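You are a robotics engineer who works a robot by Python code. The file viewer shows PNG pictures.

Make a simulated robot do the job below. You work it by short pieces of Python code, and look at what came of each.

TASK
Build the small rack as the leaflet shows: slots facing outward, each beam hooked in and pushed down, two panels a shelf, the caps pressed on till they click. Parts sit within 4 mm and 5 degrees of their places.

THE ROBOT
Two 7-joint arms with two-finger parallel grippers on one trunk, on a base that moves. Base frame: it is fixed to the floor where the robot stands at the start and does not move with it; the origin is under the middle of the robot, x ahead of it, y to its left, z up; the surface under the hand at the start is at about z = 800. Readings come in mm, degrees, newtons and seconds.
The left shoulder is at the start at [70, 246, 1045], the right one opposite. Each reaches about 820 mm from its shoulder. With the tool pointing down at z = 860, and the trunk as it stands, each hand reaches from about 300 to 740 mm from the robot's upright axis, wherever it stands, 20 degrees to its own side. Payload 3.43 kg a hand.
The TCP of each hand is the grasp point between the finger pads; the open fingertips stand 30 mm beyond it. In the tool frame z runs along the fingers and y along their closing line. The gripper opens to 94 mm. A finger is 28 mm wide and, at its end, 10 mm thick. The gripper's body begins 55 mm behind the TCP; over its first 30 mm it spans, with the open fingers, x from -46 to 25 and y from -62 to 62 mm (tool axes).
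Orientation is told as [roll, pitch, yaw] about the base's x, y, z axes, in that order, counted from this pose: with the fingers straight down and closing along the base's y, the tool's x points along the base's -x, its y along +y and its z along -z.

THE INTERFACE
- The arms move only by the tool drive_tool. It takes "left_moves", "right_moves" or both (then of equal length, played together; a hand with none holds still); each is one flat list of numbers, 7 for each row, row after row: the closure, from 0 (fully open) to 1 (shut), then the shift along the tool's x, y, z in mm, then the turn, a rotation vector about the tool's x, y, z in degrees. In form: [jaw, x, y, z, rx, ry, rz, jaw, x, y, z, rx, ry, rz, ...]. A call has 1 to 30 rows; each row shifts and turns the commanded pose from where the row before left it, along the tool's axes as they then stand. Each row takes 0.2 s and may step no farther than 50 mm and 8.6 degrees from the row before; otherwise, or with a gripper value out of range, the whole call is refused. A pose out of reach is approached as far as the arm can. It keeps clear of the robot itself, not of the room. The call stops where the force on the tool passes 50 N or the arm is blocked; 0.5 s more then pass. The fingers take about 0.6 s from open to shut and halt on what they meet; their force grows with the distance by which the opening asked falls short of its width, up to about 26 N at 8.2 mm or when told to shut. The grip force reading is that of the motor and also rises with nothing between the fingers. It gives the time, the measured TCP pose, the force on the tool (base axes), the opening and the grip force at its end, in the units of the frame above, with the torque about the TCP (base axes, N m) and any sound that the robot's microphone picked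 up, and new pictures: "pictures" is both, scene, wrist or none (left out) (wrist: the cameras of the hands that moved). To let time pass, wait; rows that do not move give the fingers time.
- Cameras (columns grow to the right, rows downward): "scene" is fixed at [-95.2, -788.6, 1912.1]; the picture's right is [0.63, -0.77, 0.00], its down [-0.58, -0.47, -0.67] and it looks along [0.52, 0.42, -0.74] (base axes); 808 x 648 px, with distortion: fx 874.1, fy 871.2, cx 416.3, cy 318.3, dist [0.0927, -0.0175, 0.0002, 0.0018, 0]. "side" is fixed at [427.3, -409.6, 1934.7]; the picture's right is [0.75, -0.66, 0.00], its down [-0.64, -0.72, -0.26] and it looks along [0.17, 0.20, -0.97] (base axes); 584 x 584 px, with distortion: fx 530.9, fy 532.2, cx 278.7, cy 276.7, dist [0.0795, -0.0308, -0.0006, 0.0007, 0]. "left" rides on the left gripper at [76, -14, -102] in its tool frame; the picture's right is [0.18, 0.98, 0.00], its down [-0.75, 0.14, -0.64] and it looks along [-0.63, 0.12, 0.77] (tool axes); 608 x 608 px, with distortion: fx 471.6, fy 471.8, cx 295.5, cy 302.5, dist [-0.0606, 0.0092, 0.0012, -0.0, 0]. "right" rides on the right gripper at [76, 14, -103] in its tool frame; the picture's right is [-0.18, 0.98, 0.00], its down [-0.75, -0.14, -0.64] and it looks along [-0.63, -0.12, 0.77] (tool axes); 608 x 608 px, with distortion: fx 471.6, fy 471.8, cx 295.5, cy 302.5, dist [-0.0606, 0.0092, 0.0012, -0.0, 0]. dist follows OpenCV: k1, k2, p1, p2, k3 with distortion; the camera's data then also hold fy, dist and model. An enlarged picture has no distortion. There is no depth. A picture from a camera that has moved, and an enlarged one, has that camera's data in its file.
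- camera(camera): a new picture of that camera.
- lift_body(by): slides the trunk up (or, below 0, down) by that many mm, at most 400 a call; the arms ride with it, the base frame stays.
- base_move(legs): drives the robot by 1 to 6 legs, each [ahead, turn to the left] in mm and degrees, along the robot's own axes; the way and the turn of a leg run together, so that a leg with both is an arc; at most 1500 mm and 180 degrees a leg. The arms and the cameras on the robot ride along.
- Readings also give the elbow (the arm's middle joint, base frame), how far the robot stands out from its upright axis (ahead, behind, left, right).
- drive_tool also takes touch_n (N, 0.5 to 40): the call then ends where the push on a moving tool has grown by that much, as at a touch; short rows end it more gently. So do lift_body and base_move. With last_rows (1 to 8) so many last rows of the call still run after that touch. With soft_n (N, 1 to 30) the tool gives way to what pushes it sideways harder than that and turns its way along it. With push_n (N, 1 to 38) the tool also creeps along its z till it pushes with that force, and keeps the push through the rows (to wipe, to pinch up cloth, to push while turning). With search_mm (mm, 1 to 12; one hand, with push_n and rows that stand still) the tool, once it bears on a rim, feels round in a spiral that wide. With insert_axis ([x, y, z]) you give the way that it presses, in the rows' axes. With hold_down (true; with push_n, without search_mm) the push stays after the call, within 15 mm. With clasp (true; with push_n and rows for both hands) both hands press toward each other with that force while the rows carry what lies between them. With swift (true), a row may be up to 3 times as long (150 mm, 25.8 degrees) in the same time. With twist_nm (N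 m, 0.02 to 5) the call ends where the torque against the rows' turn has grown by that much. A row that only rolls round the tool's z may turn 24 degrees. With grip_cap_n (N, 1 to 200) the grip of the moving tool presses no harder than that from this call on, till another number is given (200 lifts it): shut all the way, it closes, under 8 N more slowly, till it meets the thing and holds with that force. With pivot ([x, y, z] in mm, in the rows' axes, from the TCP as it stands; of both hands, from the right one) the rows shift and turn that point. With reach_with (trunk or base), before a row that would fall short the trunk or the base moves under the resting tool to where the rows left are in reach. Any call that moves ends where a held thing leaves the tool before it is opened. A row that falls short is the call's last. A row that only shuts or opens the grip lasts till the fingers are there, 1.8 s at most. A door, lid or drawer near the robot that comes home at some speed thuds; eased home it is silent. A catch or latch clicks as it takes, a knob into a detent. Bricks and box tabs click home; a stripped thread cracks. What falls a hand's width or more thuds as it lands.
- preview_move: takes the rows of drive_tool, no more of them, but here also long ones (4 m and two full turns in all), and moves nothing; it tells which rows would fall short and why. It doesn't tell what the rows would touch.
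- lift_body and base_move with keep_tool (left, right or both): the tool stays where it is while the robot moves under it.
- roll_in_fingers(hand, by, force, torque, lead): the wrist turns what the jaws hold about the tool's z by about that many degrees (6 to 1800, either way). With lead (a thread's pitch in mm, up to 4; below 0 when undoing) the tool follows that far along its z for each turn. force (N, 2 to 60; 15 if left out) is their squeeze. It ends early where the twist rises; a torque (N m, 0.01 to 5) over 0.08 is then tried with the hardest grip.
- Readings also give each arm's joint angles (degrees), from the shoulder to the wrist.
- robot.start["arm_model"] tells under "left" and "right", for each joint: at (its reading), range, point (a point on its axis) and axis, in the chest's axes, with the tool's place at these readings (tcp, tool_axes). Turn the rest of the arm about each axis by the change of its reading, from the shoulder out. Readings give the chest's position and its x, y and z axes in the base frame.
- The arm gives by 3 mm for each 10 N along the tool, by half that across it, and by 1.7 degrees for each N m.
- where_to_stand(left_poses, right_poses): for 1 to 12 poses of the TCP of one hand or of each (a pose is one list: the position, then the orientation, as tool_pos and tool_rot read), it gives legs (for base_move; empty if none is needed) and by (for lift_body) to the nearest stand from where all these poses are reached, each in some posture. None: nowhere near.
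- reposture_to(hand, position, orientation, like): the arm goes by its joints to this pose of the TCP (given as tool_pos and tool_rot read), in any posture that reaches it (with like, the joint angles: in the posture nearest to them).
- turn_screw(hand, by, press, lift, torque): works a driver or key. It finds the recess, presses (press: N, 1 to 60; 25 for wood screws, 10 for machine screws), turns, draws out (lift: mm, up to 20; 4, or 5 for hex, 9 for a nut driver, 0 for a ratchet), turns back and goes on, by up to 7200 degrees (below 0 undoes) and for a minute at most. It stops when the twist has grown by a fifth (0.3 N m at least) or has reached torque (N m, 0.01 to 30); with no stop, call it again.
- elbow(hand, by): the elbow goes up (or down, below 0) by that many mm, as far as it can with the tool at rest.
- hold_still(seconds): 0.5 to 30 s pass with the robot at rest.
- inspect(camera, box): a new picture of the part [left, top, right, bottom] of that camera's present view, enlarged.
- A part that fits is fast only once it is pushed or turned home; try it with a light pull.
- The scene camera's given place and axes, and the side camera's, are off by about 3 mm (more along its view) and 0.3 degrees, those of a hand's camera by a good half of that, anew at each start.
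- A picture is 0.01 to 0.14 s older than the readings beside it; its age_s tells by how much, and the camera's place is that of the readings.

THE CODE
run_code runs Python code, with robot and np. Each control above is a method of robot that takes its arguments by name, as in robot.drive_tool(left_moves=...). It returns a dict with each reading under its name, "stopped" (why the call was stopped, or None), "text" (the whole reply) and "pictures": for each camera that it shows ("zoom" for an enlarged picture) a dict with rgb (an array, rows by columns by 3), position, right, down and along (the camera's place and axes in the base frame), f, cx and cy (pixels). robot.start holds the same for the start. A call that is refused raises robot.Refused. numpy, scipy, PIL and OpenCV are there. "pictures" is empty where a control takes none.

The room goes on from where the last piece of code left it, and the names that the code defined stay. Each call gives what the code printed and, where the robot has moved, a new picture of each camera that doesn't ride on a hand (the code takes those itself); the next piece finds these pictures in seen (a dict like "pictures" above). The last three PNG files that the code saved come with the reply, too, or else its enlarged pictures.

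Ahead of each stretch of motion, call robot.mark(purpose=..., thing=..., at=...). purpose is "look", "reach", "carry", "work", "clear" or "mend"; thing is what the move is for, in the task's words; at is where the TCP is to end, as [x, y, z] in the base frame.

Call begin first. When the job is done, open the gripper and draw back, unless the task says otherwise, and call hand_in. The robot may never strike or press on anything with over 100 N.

Request:
begin()

```text
The code runs in /workdir/runs/start0.
t: 0.0
left_tool_pos: [544.2, 184.0, 1146.4]
left_tool_rot: [-0.1, 0.0, 0.0]
left_wrist_force: [-0.4, -0.3, 0.3]
left_moment: [0.01, 0.0, -0.01]
left_opening: 94.2
left_grasp_force: 0.0
left_joint angles: [151.4, 11.6, 29.8, 64.4, 15.4, -115.7, 59.2]
left_elbow: [231.4, 291.5, 1284.1]
right_tool_pos: [365.9, -213.1, 1127.3]
right_tool_rot: [0.1, -0.1, 0.1]
right_wrist_force: [-0.8, -0.4, 0.1]
right_moment: [0.03, 0.01, 0.03]
right_opening: 93.7
right_grasp_force: 0.1
right_joint angles: [169.6, 46.7, 46.7, 111.0, 2.1, -120.1, 88.0]
right_elbow: [131.7, -443.7, 1251.0]
trunk travel left (down, up): [-625.0, 215.0]
robot x, y, heading: [1.1, 1.0, 0.0]
stands out: [604.0, 272.0, 363.0, 521.0]
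chest position: [-0.4, -0.0, 1044.9]
chest axes: [[1.0, 0.0, -0.0001], [0.0, 1.0, 0.0], [0.0001, 0.0, 1.0]]
at 0 s; pictures: scene, side
```

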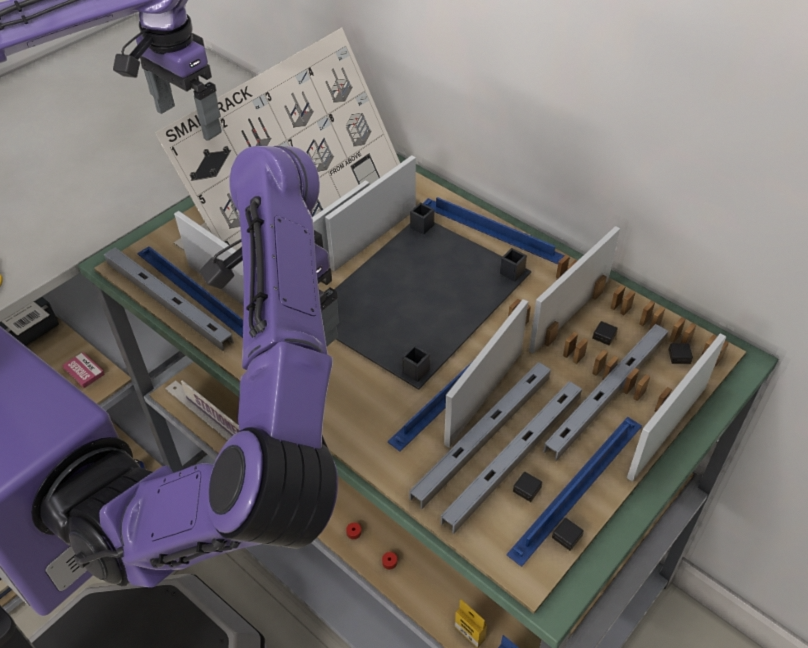

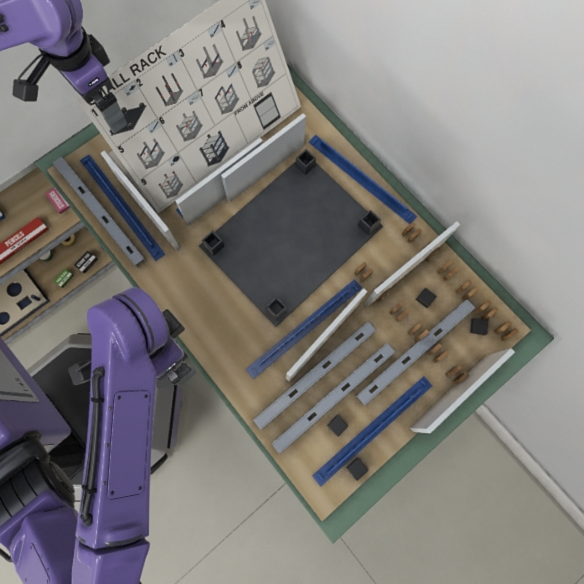

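```python
import json
print(robot.start.keys())
print(robot.start.get('text'))
print(robot.start['arm_model'])
from PIL import Image
def sv(p,name):
    Image.fromarray(p['rgb'] if isinstance(p,dict) else p).save(name)
r=robot.inspect(camera='side',box=[80,0,310,230]); sv(r['pictures']['zoom'],'a.png')
print({k:v for k,v in r['pictures']['zoom'].items() if k!='rgb'}, r['pictures']['zoom']['rgb'].shape)
r=robot.inspect(camera='scene',box=[150,20,410,260]); sv(r['pictures']['zoom'],'b.png')
```

```text
dict_keys(['stopped', 'text', 't', 'left_tool_pos', 'left_tool_rot', 'left_wrist_force', 'left_moment', 'left_opening', 'left_grasp_force', 'left_joint angles', 'left_elbow', 'right_tool_pos', 'right_tool_rot', 'right_wrist_force', 'right_moment', 'right_opening', 'right_grasp_force', 'right_joint angles', 'right_elbow', 'trunk travel left (down, up)', 'robot x, y, heading', 'stands out', 'chest position', 'chest axes', 'pictures', 'arm_model'])
t: 0.0
left_tool_pos: [544.2, 184.0, 1146.4]
left_tool_rot: [-0.1, 0.0, 0.0]
left_wrist_force: [-0.4, -0.3, 0.3]
left_moment: [0.01, 0.0, -0.01]
left_opening: 94.2
left_grasp_force: 0.0
left_joint angles: [151.4, 11.6, 29.8, 64.4, 15.4, -115.7, 59.2]
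left_elbow: [231.4, 291.5, 1284.1]
right_tool_pos: [365.9, -213.1, 1127.3]
right_tool_rot: [0.1, -0.1, 0.1]
right_wrist_force: [-0.8, -0.4, 0.1]
right_moment: [0.03, 0.01, 0.03]
right_opening: 93.7
right_grasp_force: 0.1
right_joint angles: [169.6, 46.7, 46.7, 111.0, 2.1, -120.1, 88.0]
right_elbow: [131.7, -443.7, 1251.0]
trunk travel left (down, up): [-625.0, 215.0]
robot x, y, heading: [1.1, 1.0, 0.0]
stands out: [604.0, 272.0, 363.0, 521.0]
chest position: [-0.4, -0.0, 1044.9]
chest axes: [[1.0, 0.0, -0.0001], [0.0, 1.0, 0.0], [0.0001, 0.0, 1.0]]
{'left': {'at': [151.36, 11.61, 29.76, 64.4, 15.42, -115.71, 59.16], 'range': [[-66.0, 170.0], [-23.0, 147.0], [-147.0, 147.0], [2.0, 144.0], [-164.0, 164.0], [-164.0, 164.0], [-172.0, 172.0]], 'point': [[69.9, 177.1, 0.1], [69.9, 246.3, 0.1], [110.6, 263.8, 74.7], [229.8, 290.2, 239.3], [331.8, 264.2, 274.5], [544.1, 184.2, 291.7], [544.1, 184.2, 236.7]], 'axis': [[0.0, -1.0, 0.0], [-0.8777, 0.0, 0.4792], [-0.4694, -0.2012, -0.8598], [0.352, 0.8503, -0.3912], [-0.9331, 0.3515, -0.0755], [-0.7437, -0.4439, 0.4999], [-0.0003, 0.0, 1.0]], 'slides': [False, False, False, False, False, False, False], 'tcp': [544.1, 184.2, 101.7], 'tool_axes': [[-1.0, 0.0, -0.0003], [0.0, 1.0, 0.0], [0.0003, 0.0, -1.0]]}, 'right': {'at': [169.6, 46.69, 46.65, 111.04, 2.08, -120.13, 88.0], 'range': [[-66.0, 170.0], [-23.0, 147.0], [-147.0, 147.0], [2.0, 144.0], [-164.0, 164.0], [-164.0, 164.0], [-172.0, 172.0]], 'point': [[69.9, -177.0, 0.1], [69.9, -246.2, 0.1], [80.6, -309.4, 58.7], [128.6, -442.1, 207.2], [212.4, -379.2, 243.8], [365.9, -213.9, 272.9], [366.0, -213.8, 217.9]], 'axis': [[0.0, -1.0, 0.0], [0.9836, 0.0, -0.1804], [0.1237, -0.7277, 0.6747], [-0.6252, 0.4708, 0.6225], [0.6748, 0.7268, 0.128], [0.8662, -0.0282, -0.4989], [0.0015, 0.0011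, -1.0]], 'slides': [False, False, False, False, False, False, False], 'tcp': [366.2, -213.7, 82.9], 'tool_axes': [[-1.0, -0.0017, -0.0015], [-0.0017, 1.0, 0.0011], [0.0015, 0.0011, -1.0]]}}
{'position': array([ 427.3, -409.6, 1934.7]), 'right': array([ 0.7508, -0.6605,  0.    ]), 'down': array([-0.6377, -0.7249, -0.2605]), 'along': array([ 0.1721,  0.1956, -0.9655]), 'f': 1360.0, 'cx': 503.8, 'cy': 697.6, 'age_s': 0.134} (584, 584, 3)
at 0 s; pictures: a.png, b.png
```

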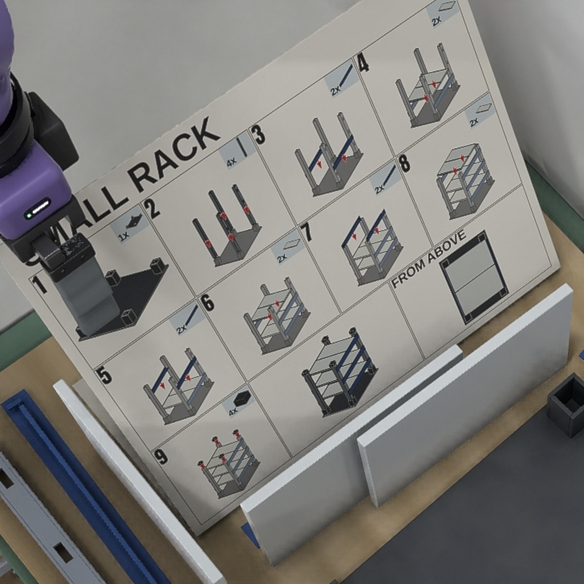

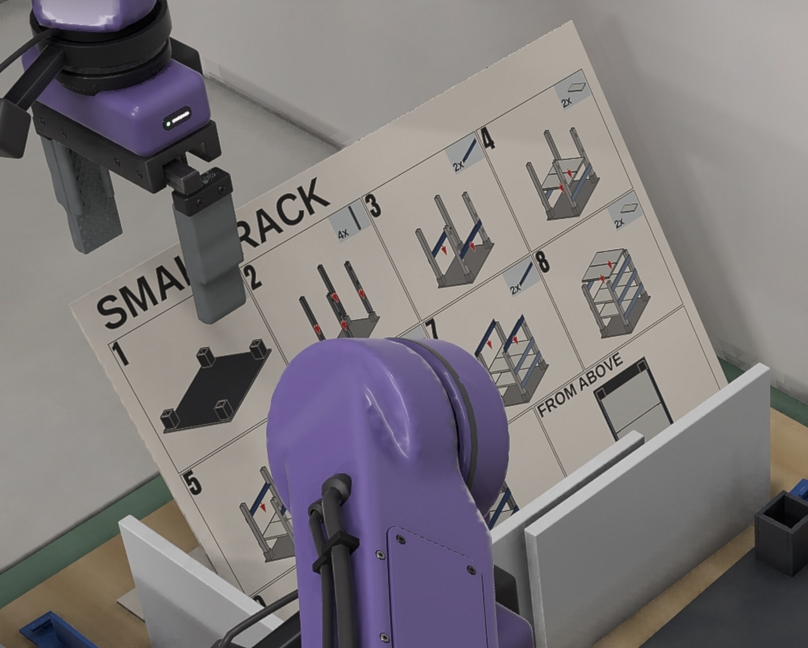

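```python
import cv2
def zoom(cam,box,name=None):
    r=robot.inspect(camera=cam,box=[int(b) for b in box]); p=r['pictures']['zoom']
    if name: sv(p,name)
    return p
a=zoom('side',[135,35,233,133],'a.png')
b=zoom('side',[200,10,298,108],'b.png')
c=zoom('side',[195,85,293,183],'c.png')
```

```text
at 0 s; pictures: a.png, b.png, c.png
```

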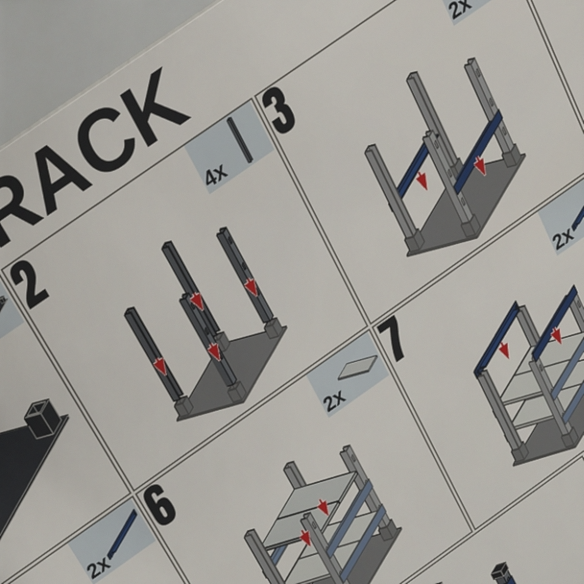

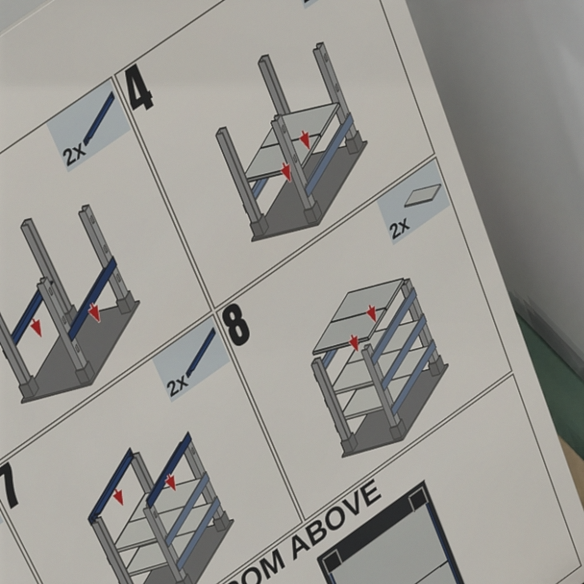

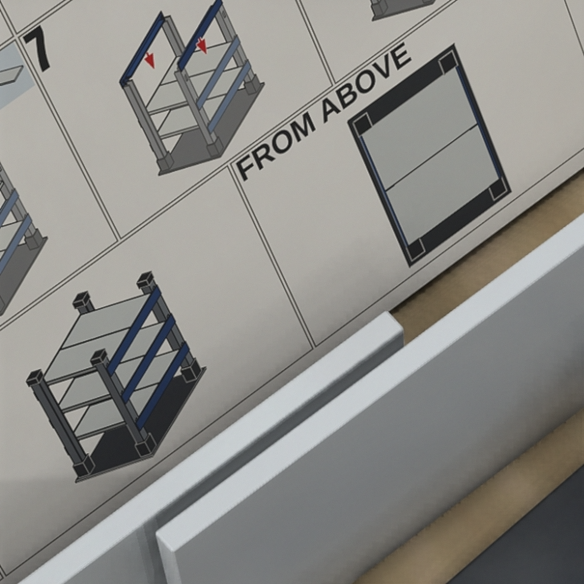

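```python
a=zoom('side',[120,105,218,203],'a.png')
L=robot.camera(camera='left')['pictures']['left']; sv(L,'b.png')
R=robot.camera(camera='right')['pictures']['right']; sv(R,'c.png')
print({k:v for k,v in L.items() if k!='rgb'})
print({k:v for k,v in robot.start['pictures']['scene'].items() if k!='rgb'})
```

```text
{'position': array([ 466.6,  170.3, 1249. ]), 'right': array([-1.825e-01,  9.832e-01,  2.000e-04]), 'down': array([0.7544, 0.1399, 0.6413]), 'along': array([ 0.6304,  0.1172, -0.7673]), 'f': 471.6, 'cx': 295.5, 'cy': 302.5, 'fy': 471.8, 'dist': array([-0.0606,  0.0092,  0.0012, -0.    ,  0.    ]), 'model': 'radial', 'age_s': 0.107}
{'position': array([ -95.2, -788.6, 1912.1]), 'right': array([ 0.6348, -0.7727,  0.    ]), 'down': array([-0.5754, -0.4727, -0.6674]), 'along': array([ 0.5157,  0.4237, -0.7447]), 'f': 874.1, 'cx': 416.3, 'cy': 318.3, 'fy': 871.2, 'dist': array([ 0.0927, -0.0175,  0.0002,  0.0018,  0.    ]), 'model': 'radial', 'age_s': 0.116}
at 0 s; pictures: a.png, b.png, c.png
```

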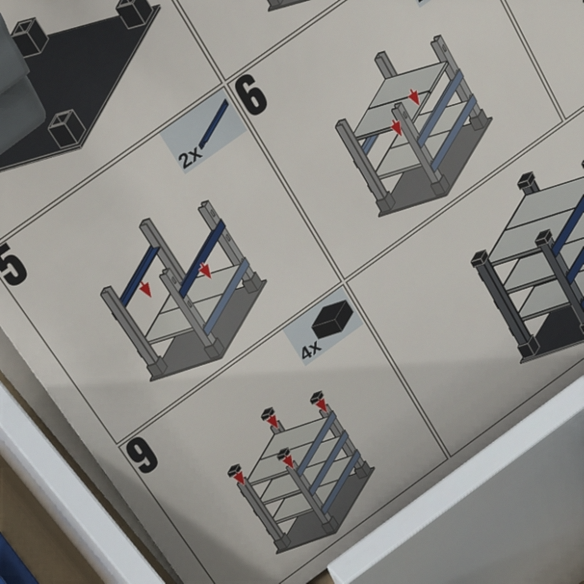

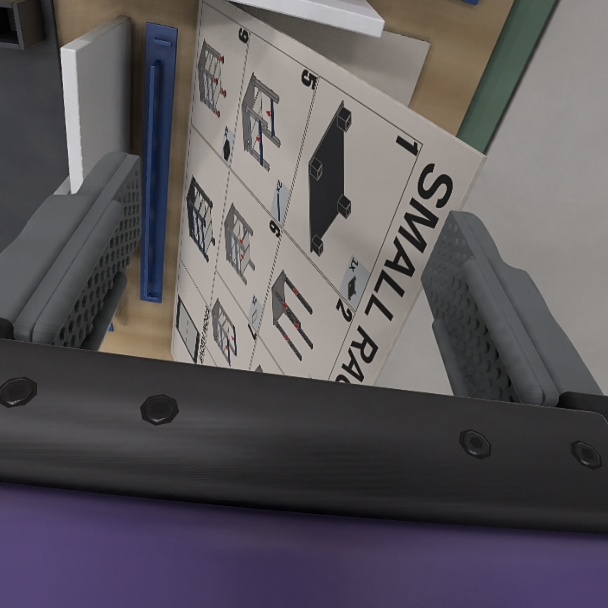

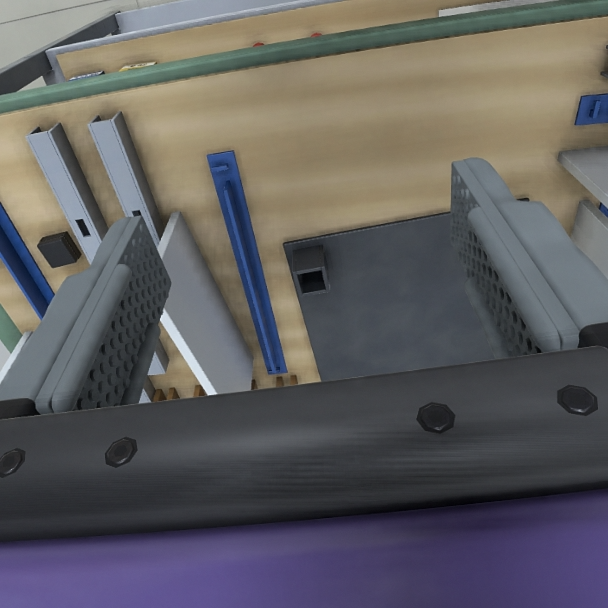

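```python
def cam_of(p):
    return p
def proj(p,P):
    P=np.atleast_2d(np.array(P,float)); d=P-p['position']
    x=d@p['right']; y=d@p['down']; z=d@p['along']
    a=x/z;b=y/z
    if 'dist' in p and p['dist'] is not None:
        k1,k2,p1,p2,k3=p['dist']; r2=a*a+b*b; rad=1+k1*r2+k2*r2*r2+k3*r2**3
        a,b=a*rad+2*p1*a*b+p2*(r2+2*a*a), b*rad+p1*(r2+2*b*b)+2*p2*a*b
    return np.stack([p['f']*a+p['cx'],p.get('fy',p['f'])*b+p['cy']],1)
def ray(p,uv):
    u,v=uv
    a=(u-p['cx'])/p['f']; b=(v-p['cy'])/p.get('fy',p['f'])
    if 'dist' in p and p['dist'] is not None:
        k1,k2,p1,p2,k3=p['dist']; a0,b0=a,b
        for i in range(20):
            r2=a*a+b*b; rad=1+k1*r2+k2*r2*r2+k3*r2**3
            a,b=(a0-2*p1*a*b-p2*(r2+2*a*a))/rad,(b0-p1*(r2+2*b*b)-2*p2*a*b)/rad
    d=a*np.array(p['right'])+b*np.array(p['down'])+np.array(p['along'])
    return d/np.linalg.norm(d)
def onz(p,uv,z):
    d=ray(p,uv); o=np.array(p['position']); return o+d*(z-o[2])/d[2]
def onplane(p,uv,P0,n):
    d=ray(p,uv); o=np.array(p['position']); n=np.array(n,float); return o+d*((np.array(P0)-o)@n)/(d@n)
def tri(*pairs):
    A=np.zeros((3,3));b=np.zeros(3)
    for p,uv in pairs:
        d=ray(p,uv);M=np.eye(3)-np.outer(d,d);A+=M;b+=M@np.array(p['position'])
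    X=np.linalg.solve(A,b)
    res=[np.linalg.norm((np.eye(3)-np.outer(ray(p,uv),ray(p,uv)))@(X-np.array(p['position']))) for p,uv in pairs]
    return X,res
np.set_printoptions(precision=1,suppress=True)
S0=robot.start['pictures']
a=zoom('side',[240,300,420,480],'a.png')
b=zoom('side',[370,210,530,370],'b.png')
c=zoom('scene',[400,310,680,560],'c.png')
```

```text
at 0 s; pictures: a.png, b.png, c.png
```

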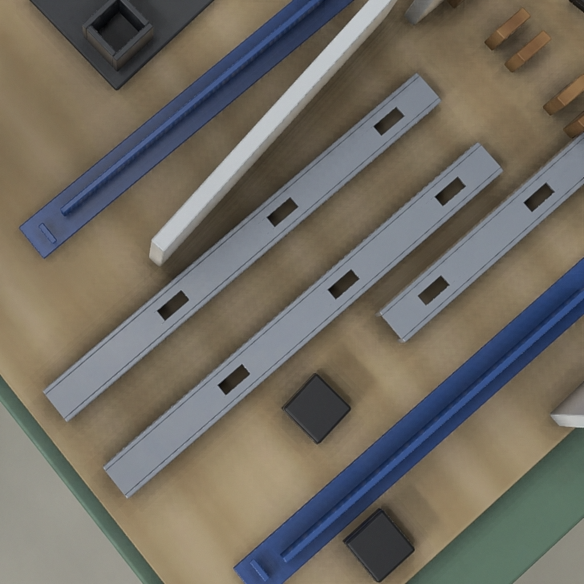

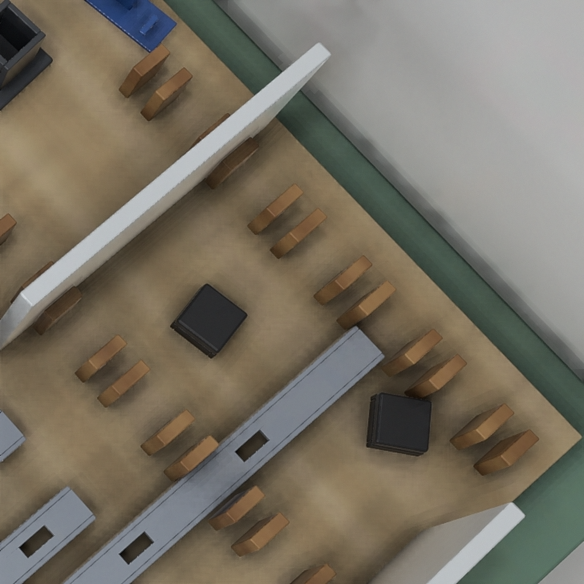

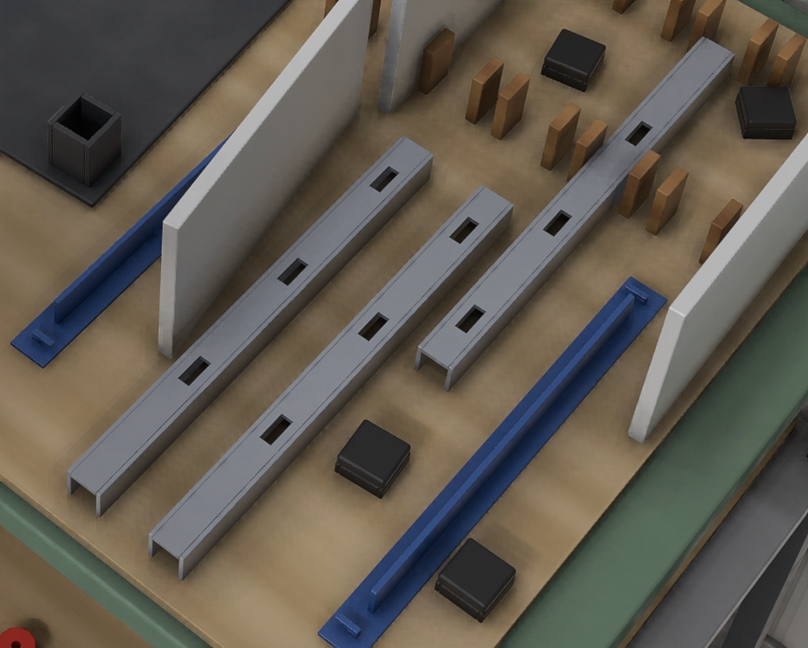

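```python
a=zoom('scene',[380,395,470,465],'a.png')
b=zoom('scene',[495,495,595,575],'b.png')
c=zoom('scene',[385,335,455,395],'c.png')
```

```text
at 0 s; pictures: a.png, b.png, c.png
```

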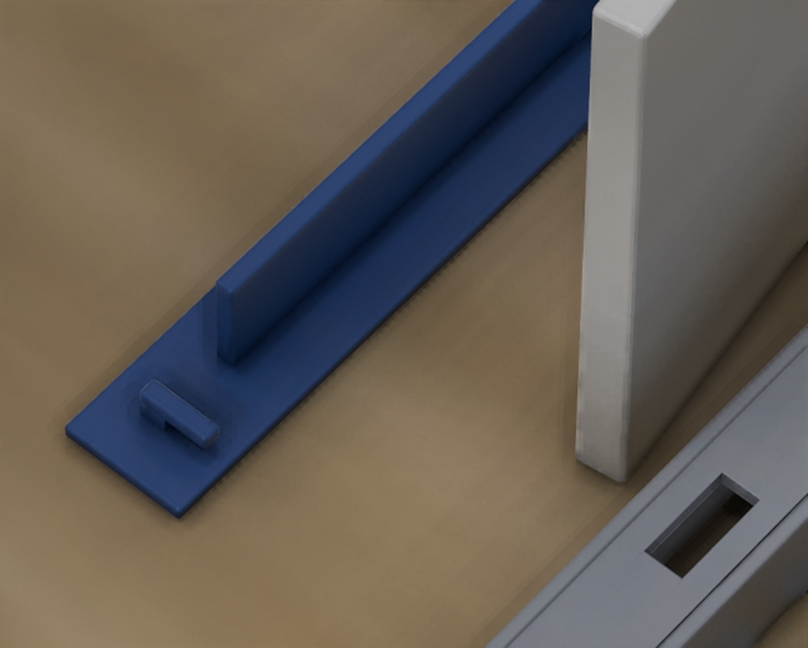

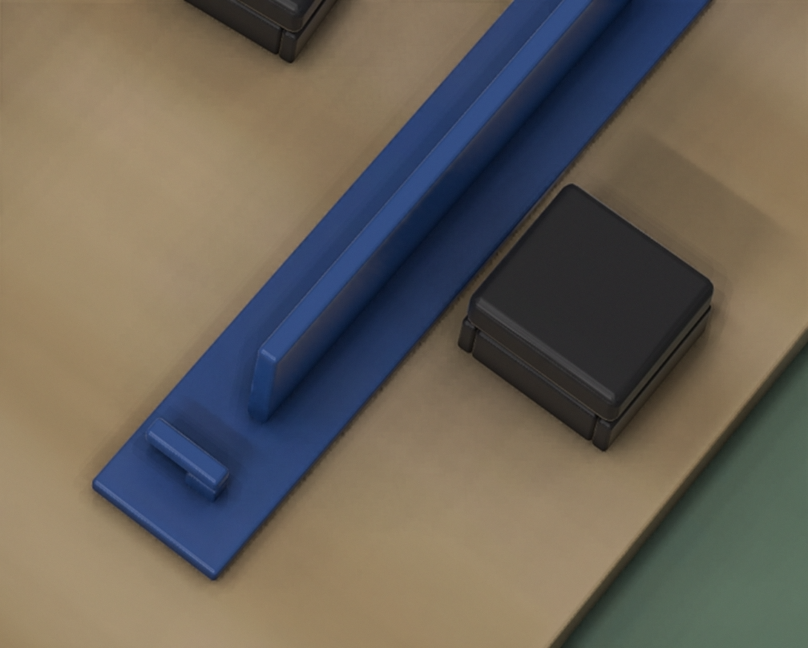

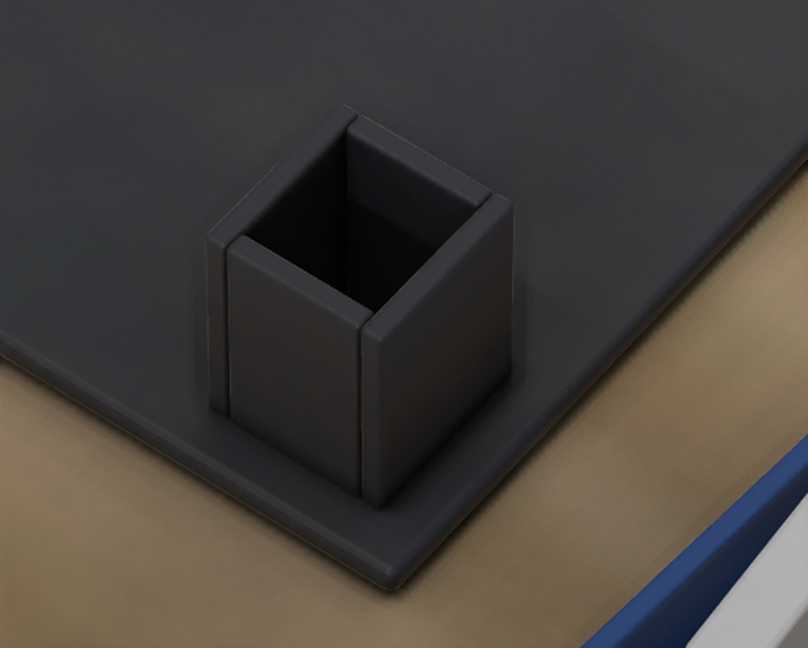

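```python
a=zoom('side',[30,130,230,300],'a.png')
b=zoom('right',[180,130,280,230],'b.png')
c=zoom('left',[110,10,210,110],'c.png')
```

```text
at 0 s; pictures: a.png, b.png, c.png
```

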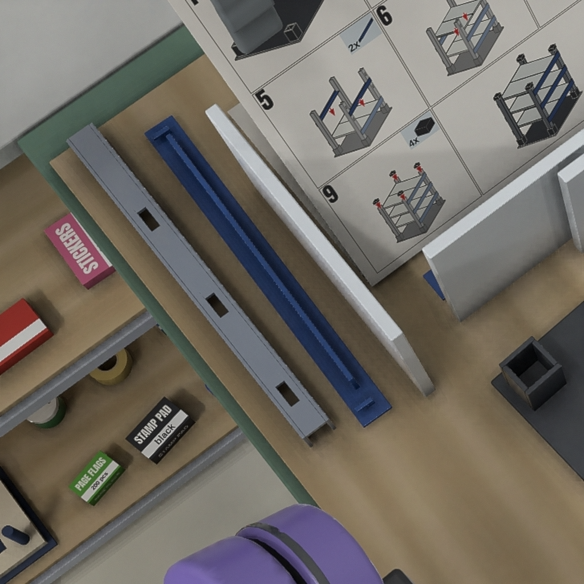

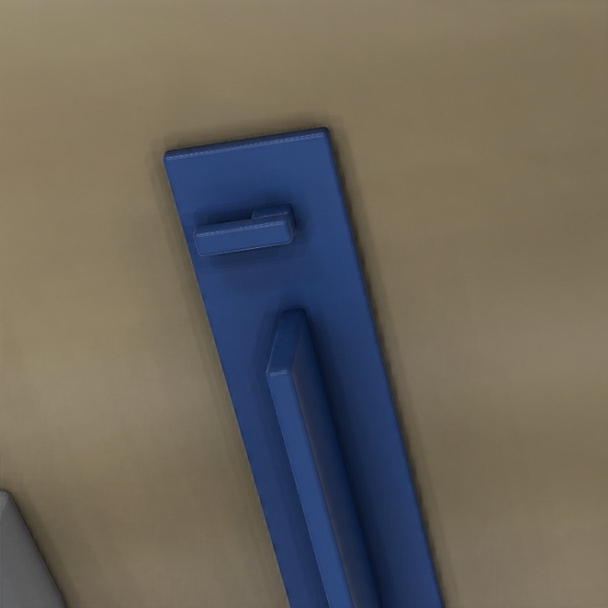

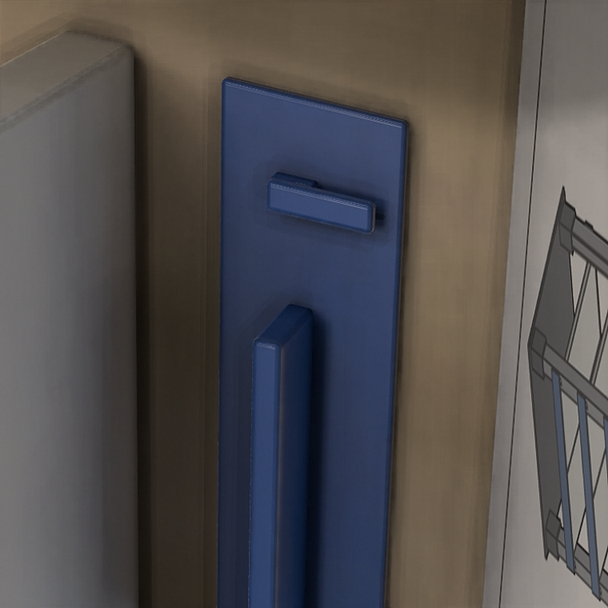

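```python
def tiles(cam,boxes):
    return [zoom(cam,b) for b in boxes]
def ortho(ps,z,x0,x1,y0,y1,s,grid=50):
    # picture: up = +x, left = +y
    H=int((x1-x0)*s);W=int((y1-y0)*s)
    xs=x1-(np.arange(H)+.5)/s; ys=y1-(np.arange(W)+.5)/s
    X,Y=np.meshgrid(xs,ys,indexing='ij'); P=np.stack([X.ravel(),Y.ravel(),np.full(X.size,z)],1)
    out=np.zeros((H,W,3),np.uint8)
    for p in ps:
        uv=proj(p,P).astype(np.float32); h,w=p['rgb'].shape[:2]
        zc=(P-p['position'])@p['along']
        m=((uv[:,0]>=0)&(uv[:,0]<=w-1)&(uv[:,1]>=0)&(uv[:,1]<=h-1)&(zc>0)).reshape(H,W)
        im=cv2.remap(np.ascontiguousarray(p['rgb']),uv[:,0].reshape(H,W),uv[:,1].reshape(H,W),cv2.INTER_LINEAR)
        out[m]=im[m]
    if grid:
        for x in np.arange(np.ceil(x0/grid)*grid,x1,grid):
            r=int((x1-x)*s); cv2.line(out,(0,r),(8,r),(255,255,0),1); cv2.putText(out,str(int(x)),(10,r+4),0,.4,(255,255,0),1)
            for y in np.arange(np.ceil(y0/grid)*grid,y1,grid):
                cv2.circle(out,(int((y1-y)*s),r),1,(255,255,0),-1)
        for y in np.arange(np.ceil(y0/grid)*grid,y1,grid):
            c=int((y1-y)*s); cv2.putText(out,str(int(y)),(c-12,12),0,.4,(255,255,0),1)
    return out
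sideT=tiles('side',[[x,y,x+150,y+150] for x in range(20,430,135) for y in range(20,430,135)])
sv(ortho([S0['side']]+sideT,800,250,950,-650,550,1.1),'a.png')
sceneT=tiles('scene',[[x,y,x+200,y+160] for x in range(60,620,180) for y in range(120,500,120)])
sv(ortho([S0['scene']]+sceneT,800,250,950,-650,550,1.1),'b.png')
sv(ortho([R,L],800,250,950,-650,550,1.1),'c.png')
```

```text
at 0 s; pictures: a.png, b.png, c.png
```

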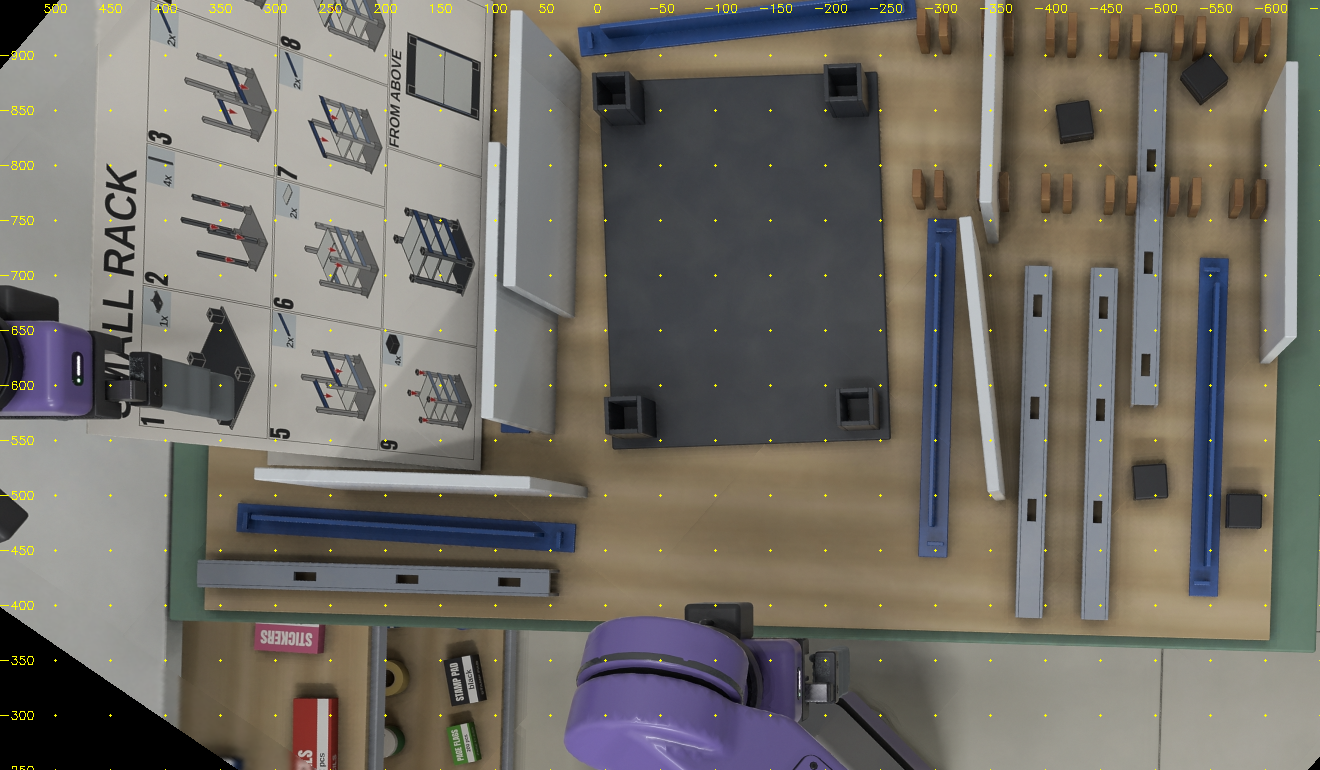

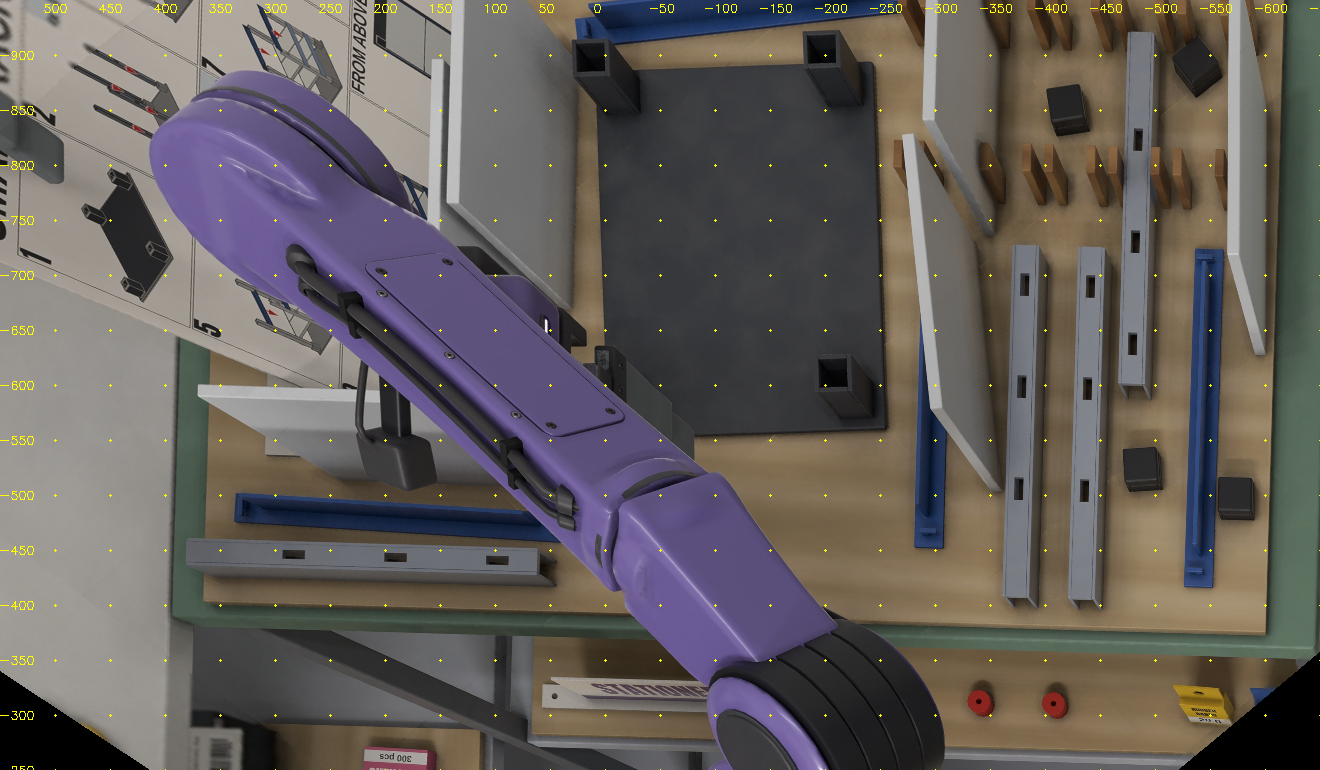

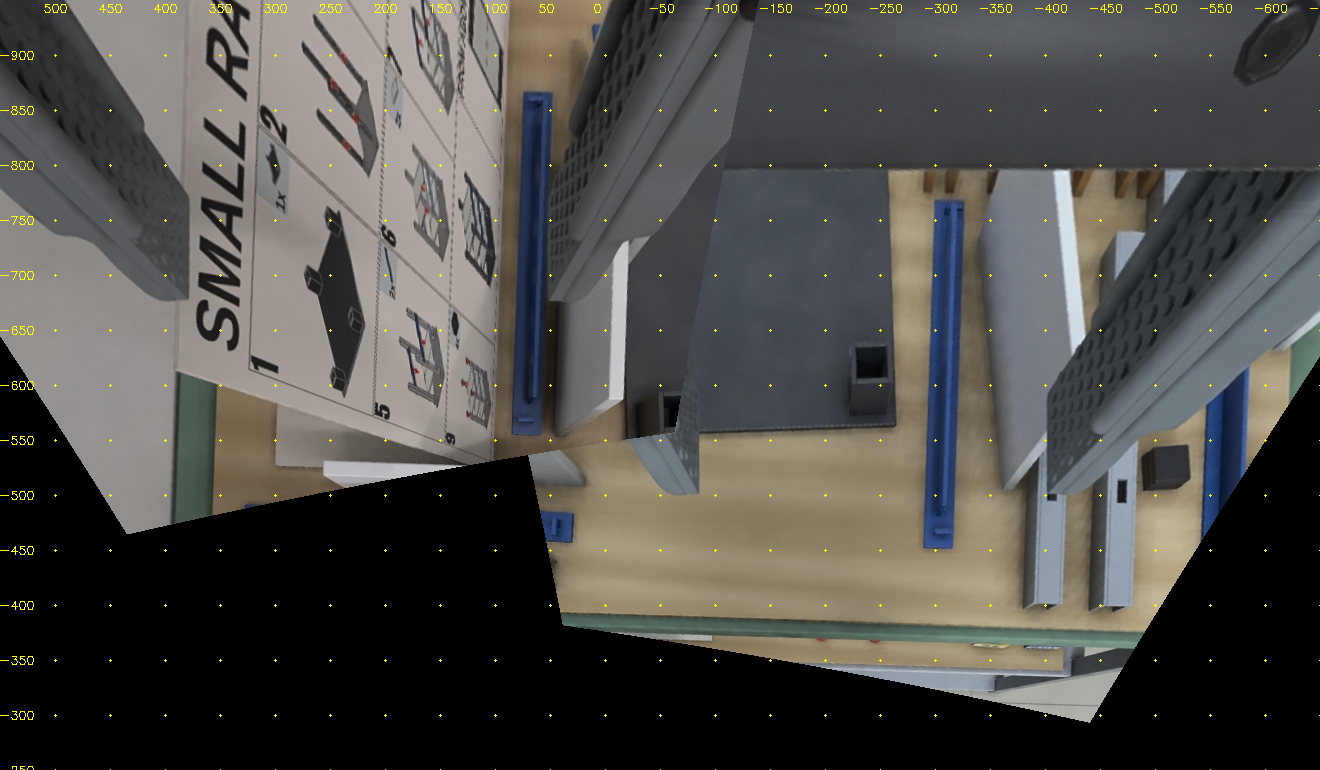

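```python
a=zoom('side',[270,60,470,260],'a.png')
b=zoom('scene',[380,130,660,350],'b.png')
c=zoom('scene',[560,230,790,490],'c.png')
```

```text
at 0 s; pictures: a.png, b.png, c.png
```

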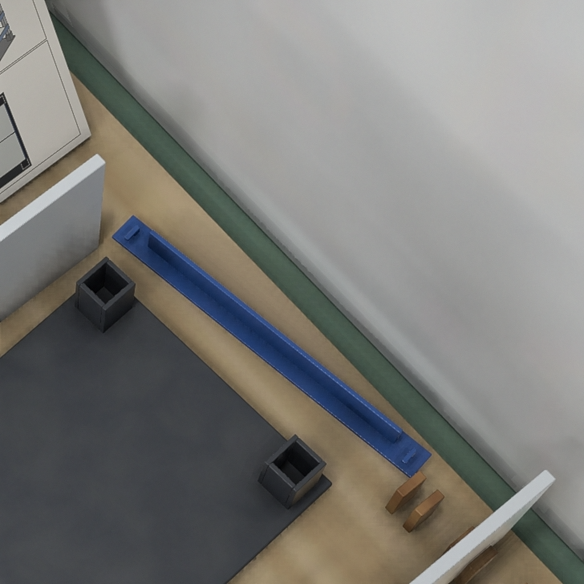

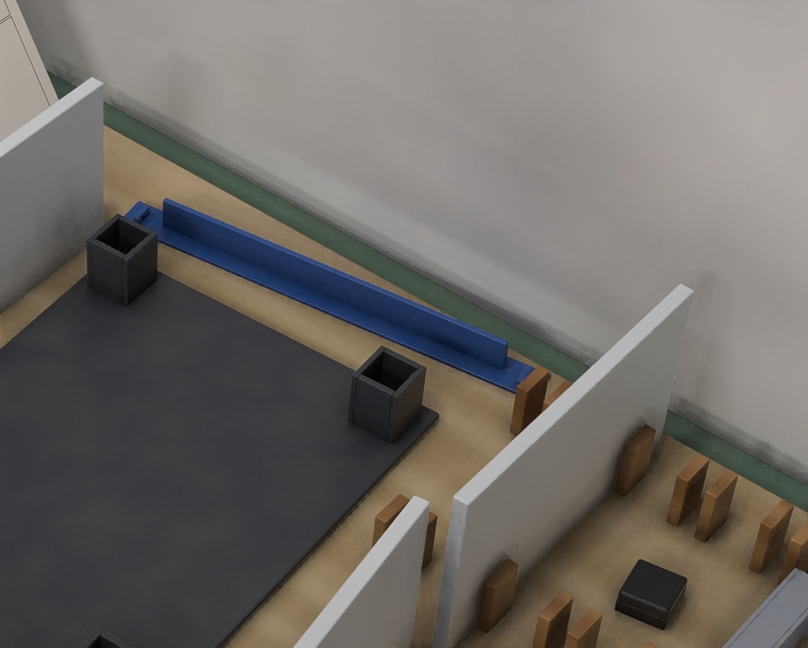

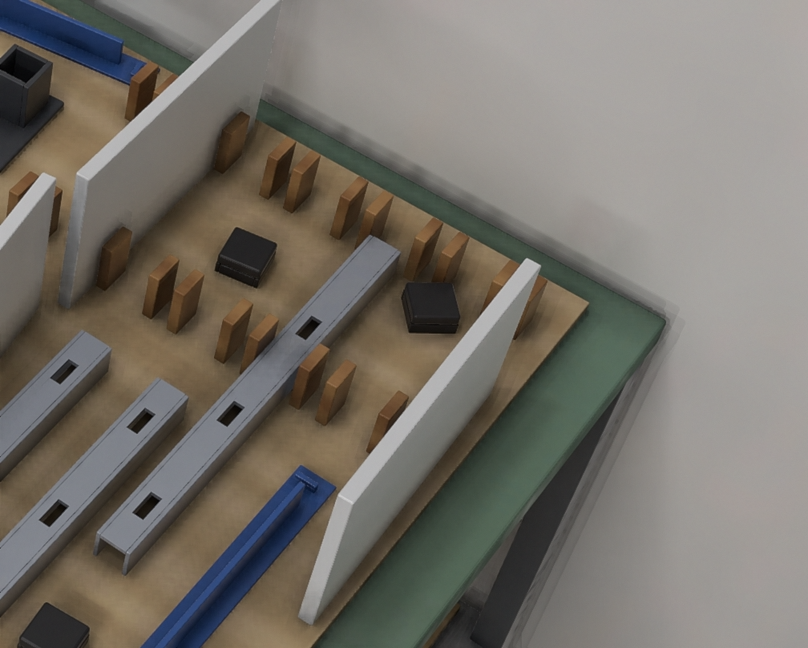

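```python
a=zoom('left',[330,0,560,230],'a.png')
b=zoom('left',[40,130,290,380],'b.png')
c=zoom('scene',[70,160,300,360],'c.png')
```

```text
at 0 s; pictures: a.png, b.png, c.png
```

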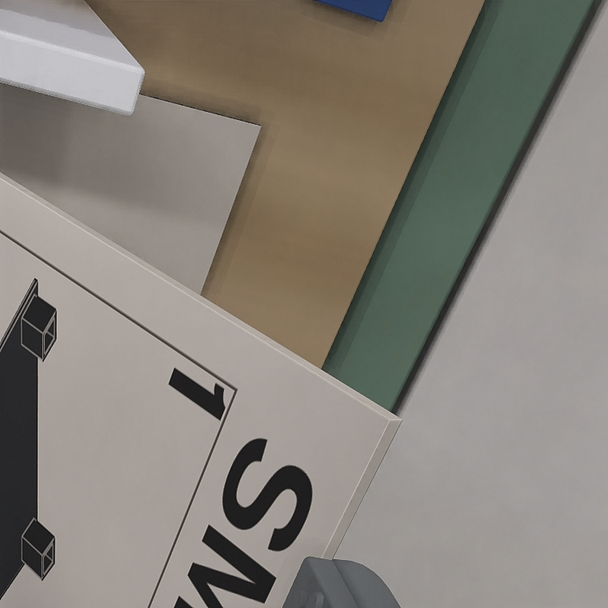

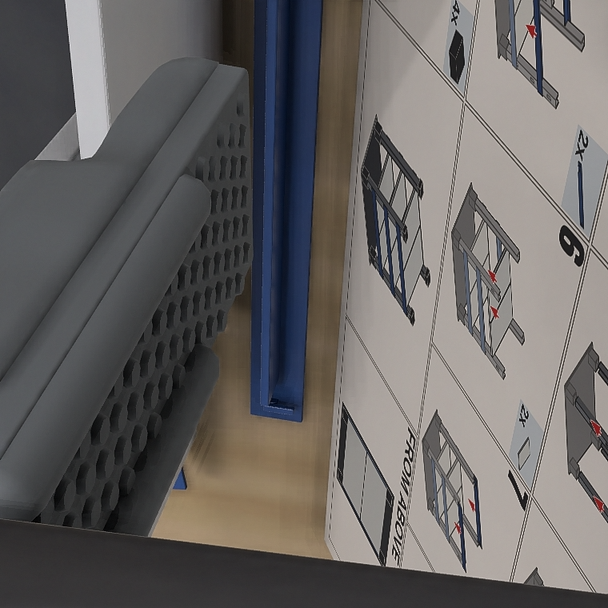

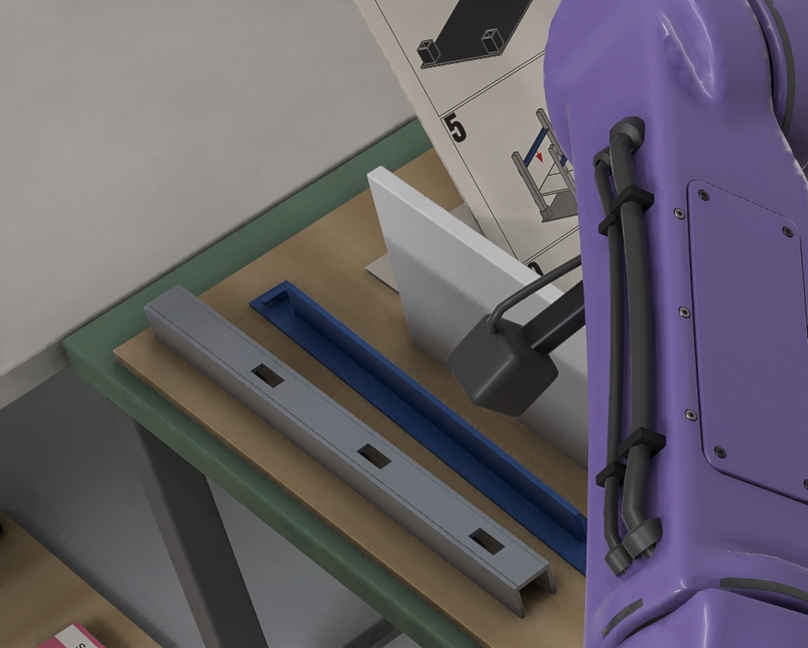

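```python
import time
Z={}
Z['s_nr']=zoom('side',[250,280,310,340],'a.png')
Z['r_nr']=zoom('right',[265,225,345,305],'b.png')
Z['c_nr']=zoom('scene',[385,335,455,395],'c.png')
for k in Z: print(k,Z[k]['f'],Z[k]['cx'],Z[k]['cy'])
import os; print(os.cpu_count())
```

```text
s_nr 5166.4 279.4 -31.1
r_nr 3576.6 231.5 588.8
c_nr 9417.8 364.2 -181.0
2
at 0 s; pictures: a.png, b.png, c.png
```

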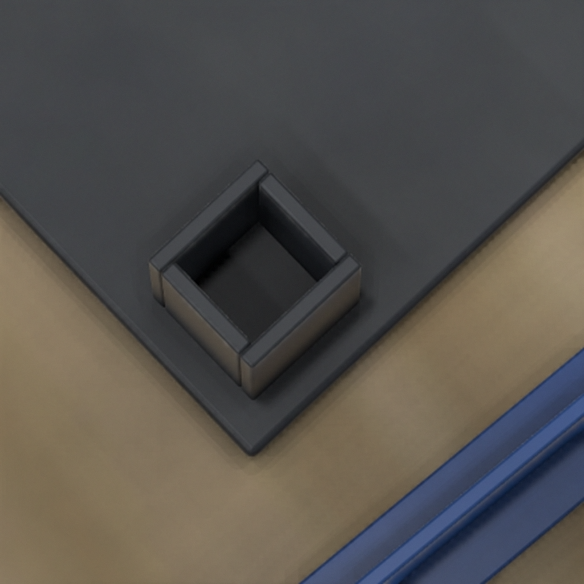

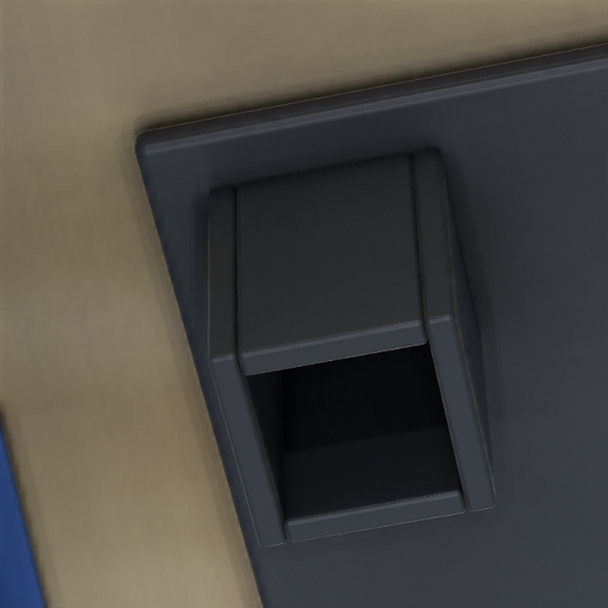

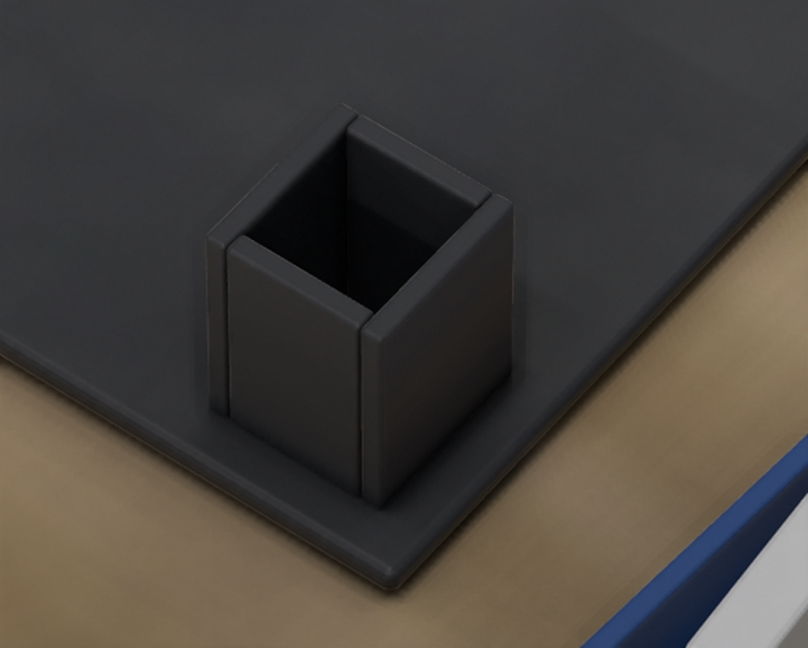

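```python
pts={'A':[(150,262),(450,316),(207,238)],'B':[(260,160),(496,507),(346,103)],'C':[(361,266),(260,546),(513,200)],'D':[(252,366),(210,358),(378,338)],'Db':[(252,399),(210,186),(380,509)],'pl':[(252,448),(140,145),(393,575)]}
for k,v in pts.items():
    X,res=tri((Z['s_nr'],v[0]),(Z['r_nr'],v[1]),(Z['c_nr'],v[2]))
    print(k,X,np.array(res), tri((Z['s_nr'],v[0]),(Z['r_nr'],v[1]))[0],tri((Z['s_nr'],v[0]),(Z['c_nr'],v[2]))[0])
print(robot.start['right_tool_pos'],R['position'],R['right'],R['down'],R['along'])
import inspect
print([m for m in dir(robot) if not m.startswith('_')])
```

```text
A [ 556.9 -222.2  860. ] [1.2 2.  1.6] [ 555.6 -221.8  863.9] [ 556.3 -222.7  859. ]
B [ 589.4 -221.   859.5] [1.4 2.1 1.8] [ 587.7 -220.4  863.4] [ 588.8 -221.6  858.8]
C [ 589.7 -252.5  860.6] [1.1 1.6 1.3] [ 588.6 -252.   863.4] [ 589.2 -253.1  860.2]
D [ 558.3 -253.3  859.8] [1.1 1.7 1.2] [ 557.2 -252.8  862.9] [ 557.7 -253.7  859.2]
Db [ 558.4 -253.3  819.8] [1.3 1.6 1.4] [ 557.1 -252.8  823.8] [ 557.9 -253.6  819.1]
pl [ 551.4 -261.5  817.9] [1.4 1.4 1.4] [ 550.1 -260.9  822. ] [ 551.1 -261.6  816.7]
[365.9, -213.1, 1127.3] [ 291.1 -200.4 1231.9] [0.2 1.  0. ] [ 0.8 -0.1  0.6] [ 0.6 -0.1 -0.8]
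['Refused', 'start']
at 0 s; pictures: none, as the robot has not moved
```

```python
Z['s_b']=zoom('side',[0,280,300,580],'a.png')
Z['c_b']=zoom('scene',[0,380,335,648],'b.png')
Z['c_t']=zoom('scene',[420,380,755,648],'c.png')
for name,kw in [('far right down',dict(right_poses=[[865,-230,1100,0,0,0]])),('far left down',dict(left_poses=[[865,-20,1100,0,0,0]])),('farbeam',dict(left_poses=[[935,-130,850,0,0,90]])),('farbeamR',dict(right_poses=[[935,-130,850,0,0,90]])),('far',dict(right_poses=[[1100,-130,850,0,0,0]]))]:
    try:
        r=robot.where_to_stand(**kw); print(name,r['text'])
    except Exception as e: print(name,e)
```

```text
far right down legs: [[0.0, -63.4], [167.7, 0.0], [0.0, 123.4]]
by: 200.0
far left down legs: [[0.0, -45.0], [106.1, 0.0], [0.0, -15.0]]
by: 200.0
farbeam legs: None
by: None
farbeamR legs: None
by: None
far legs: None
by: None
at 0 s; pictures: scene, side, a.png, b.png, c.png
```

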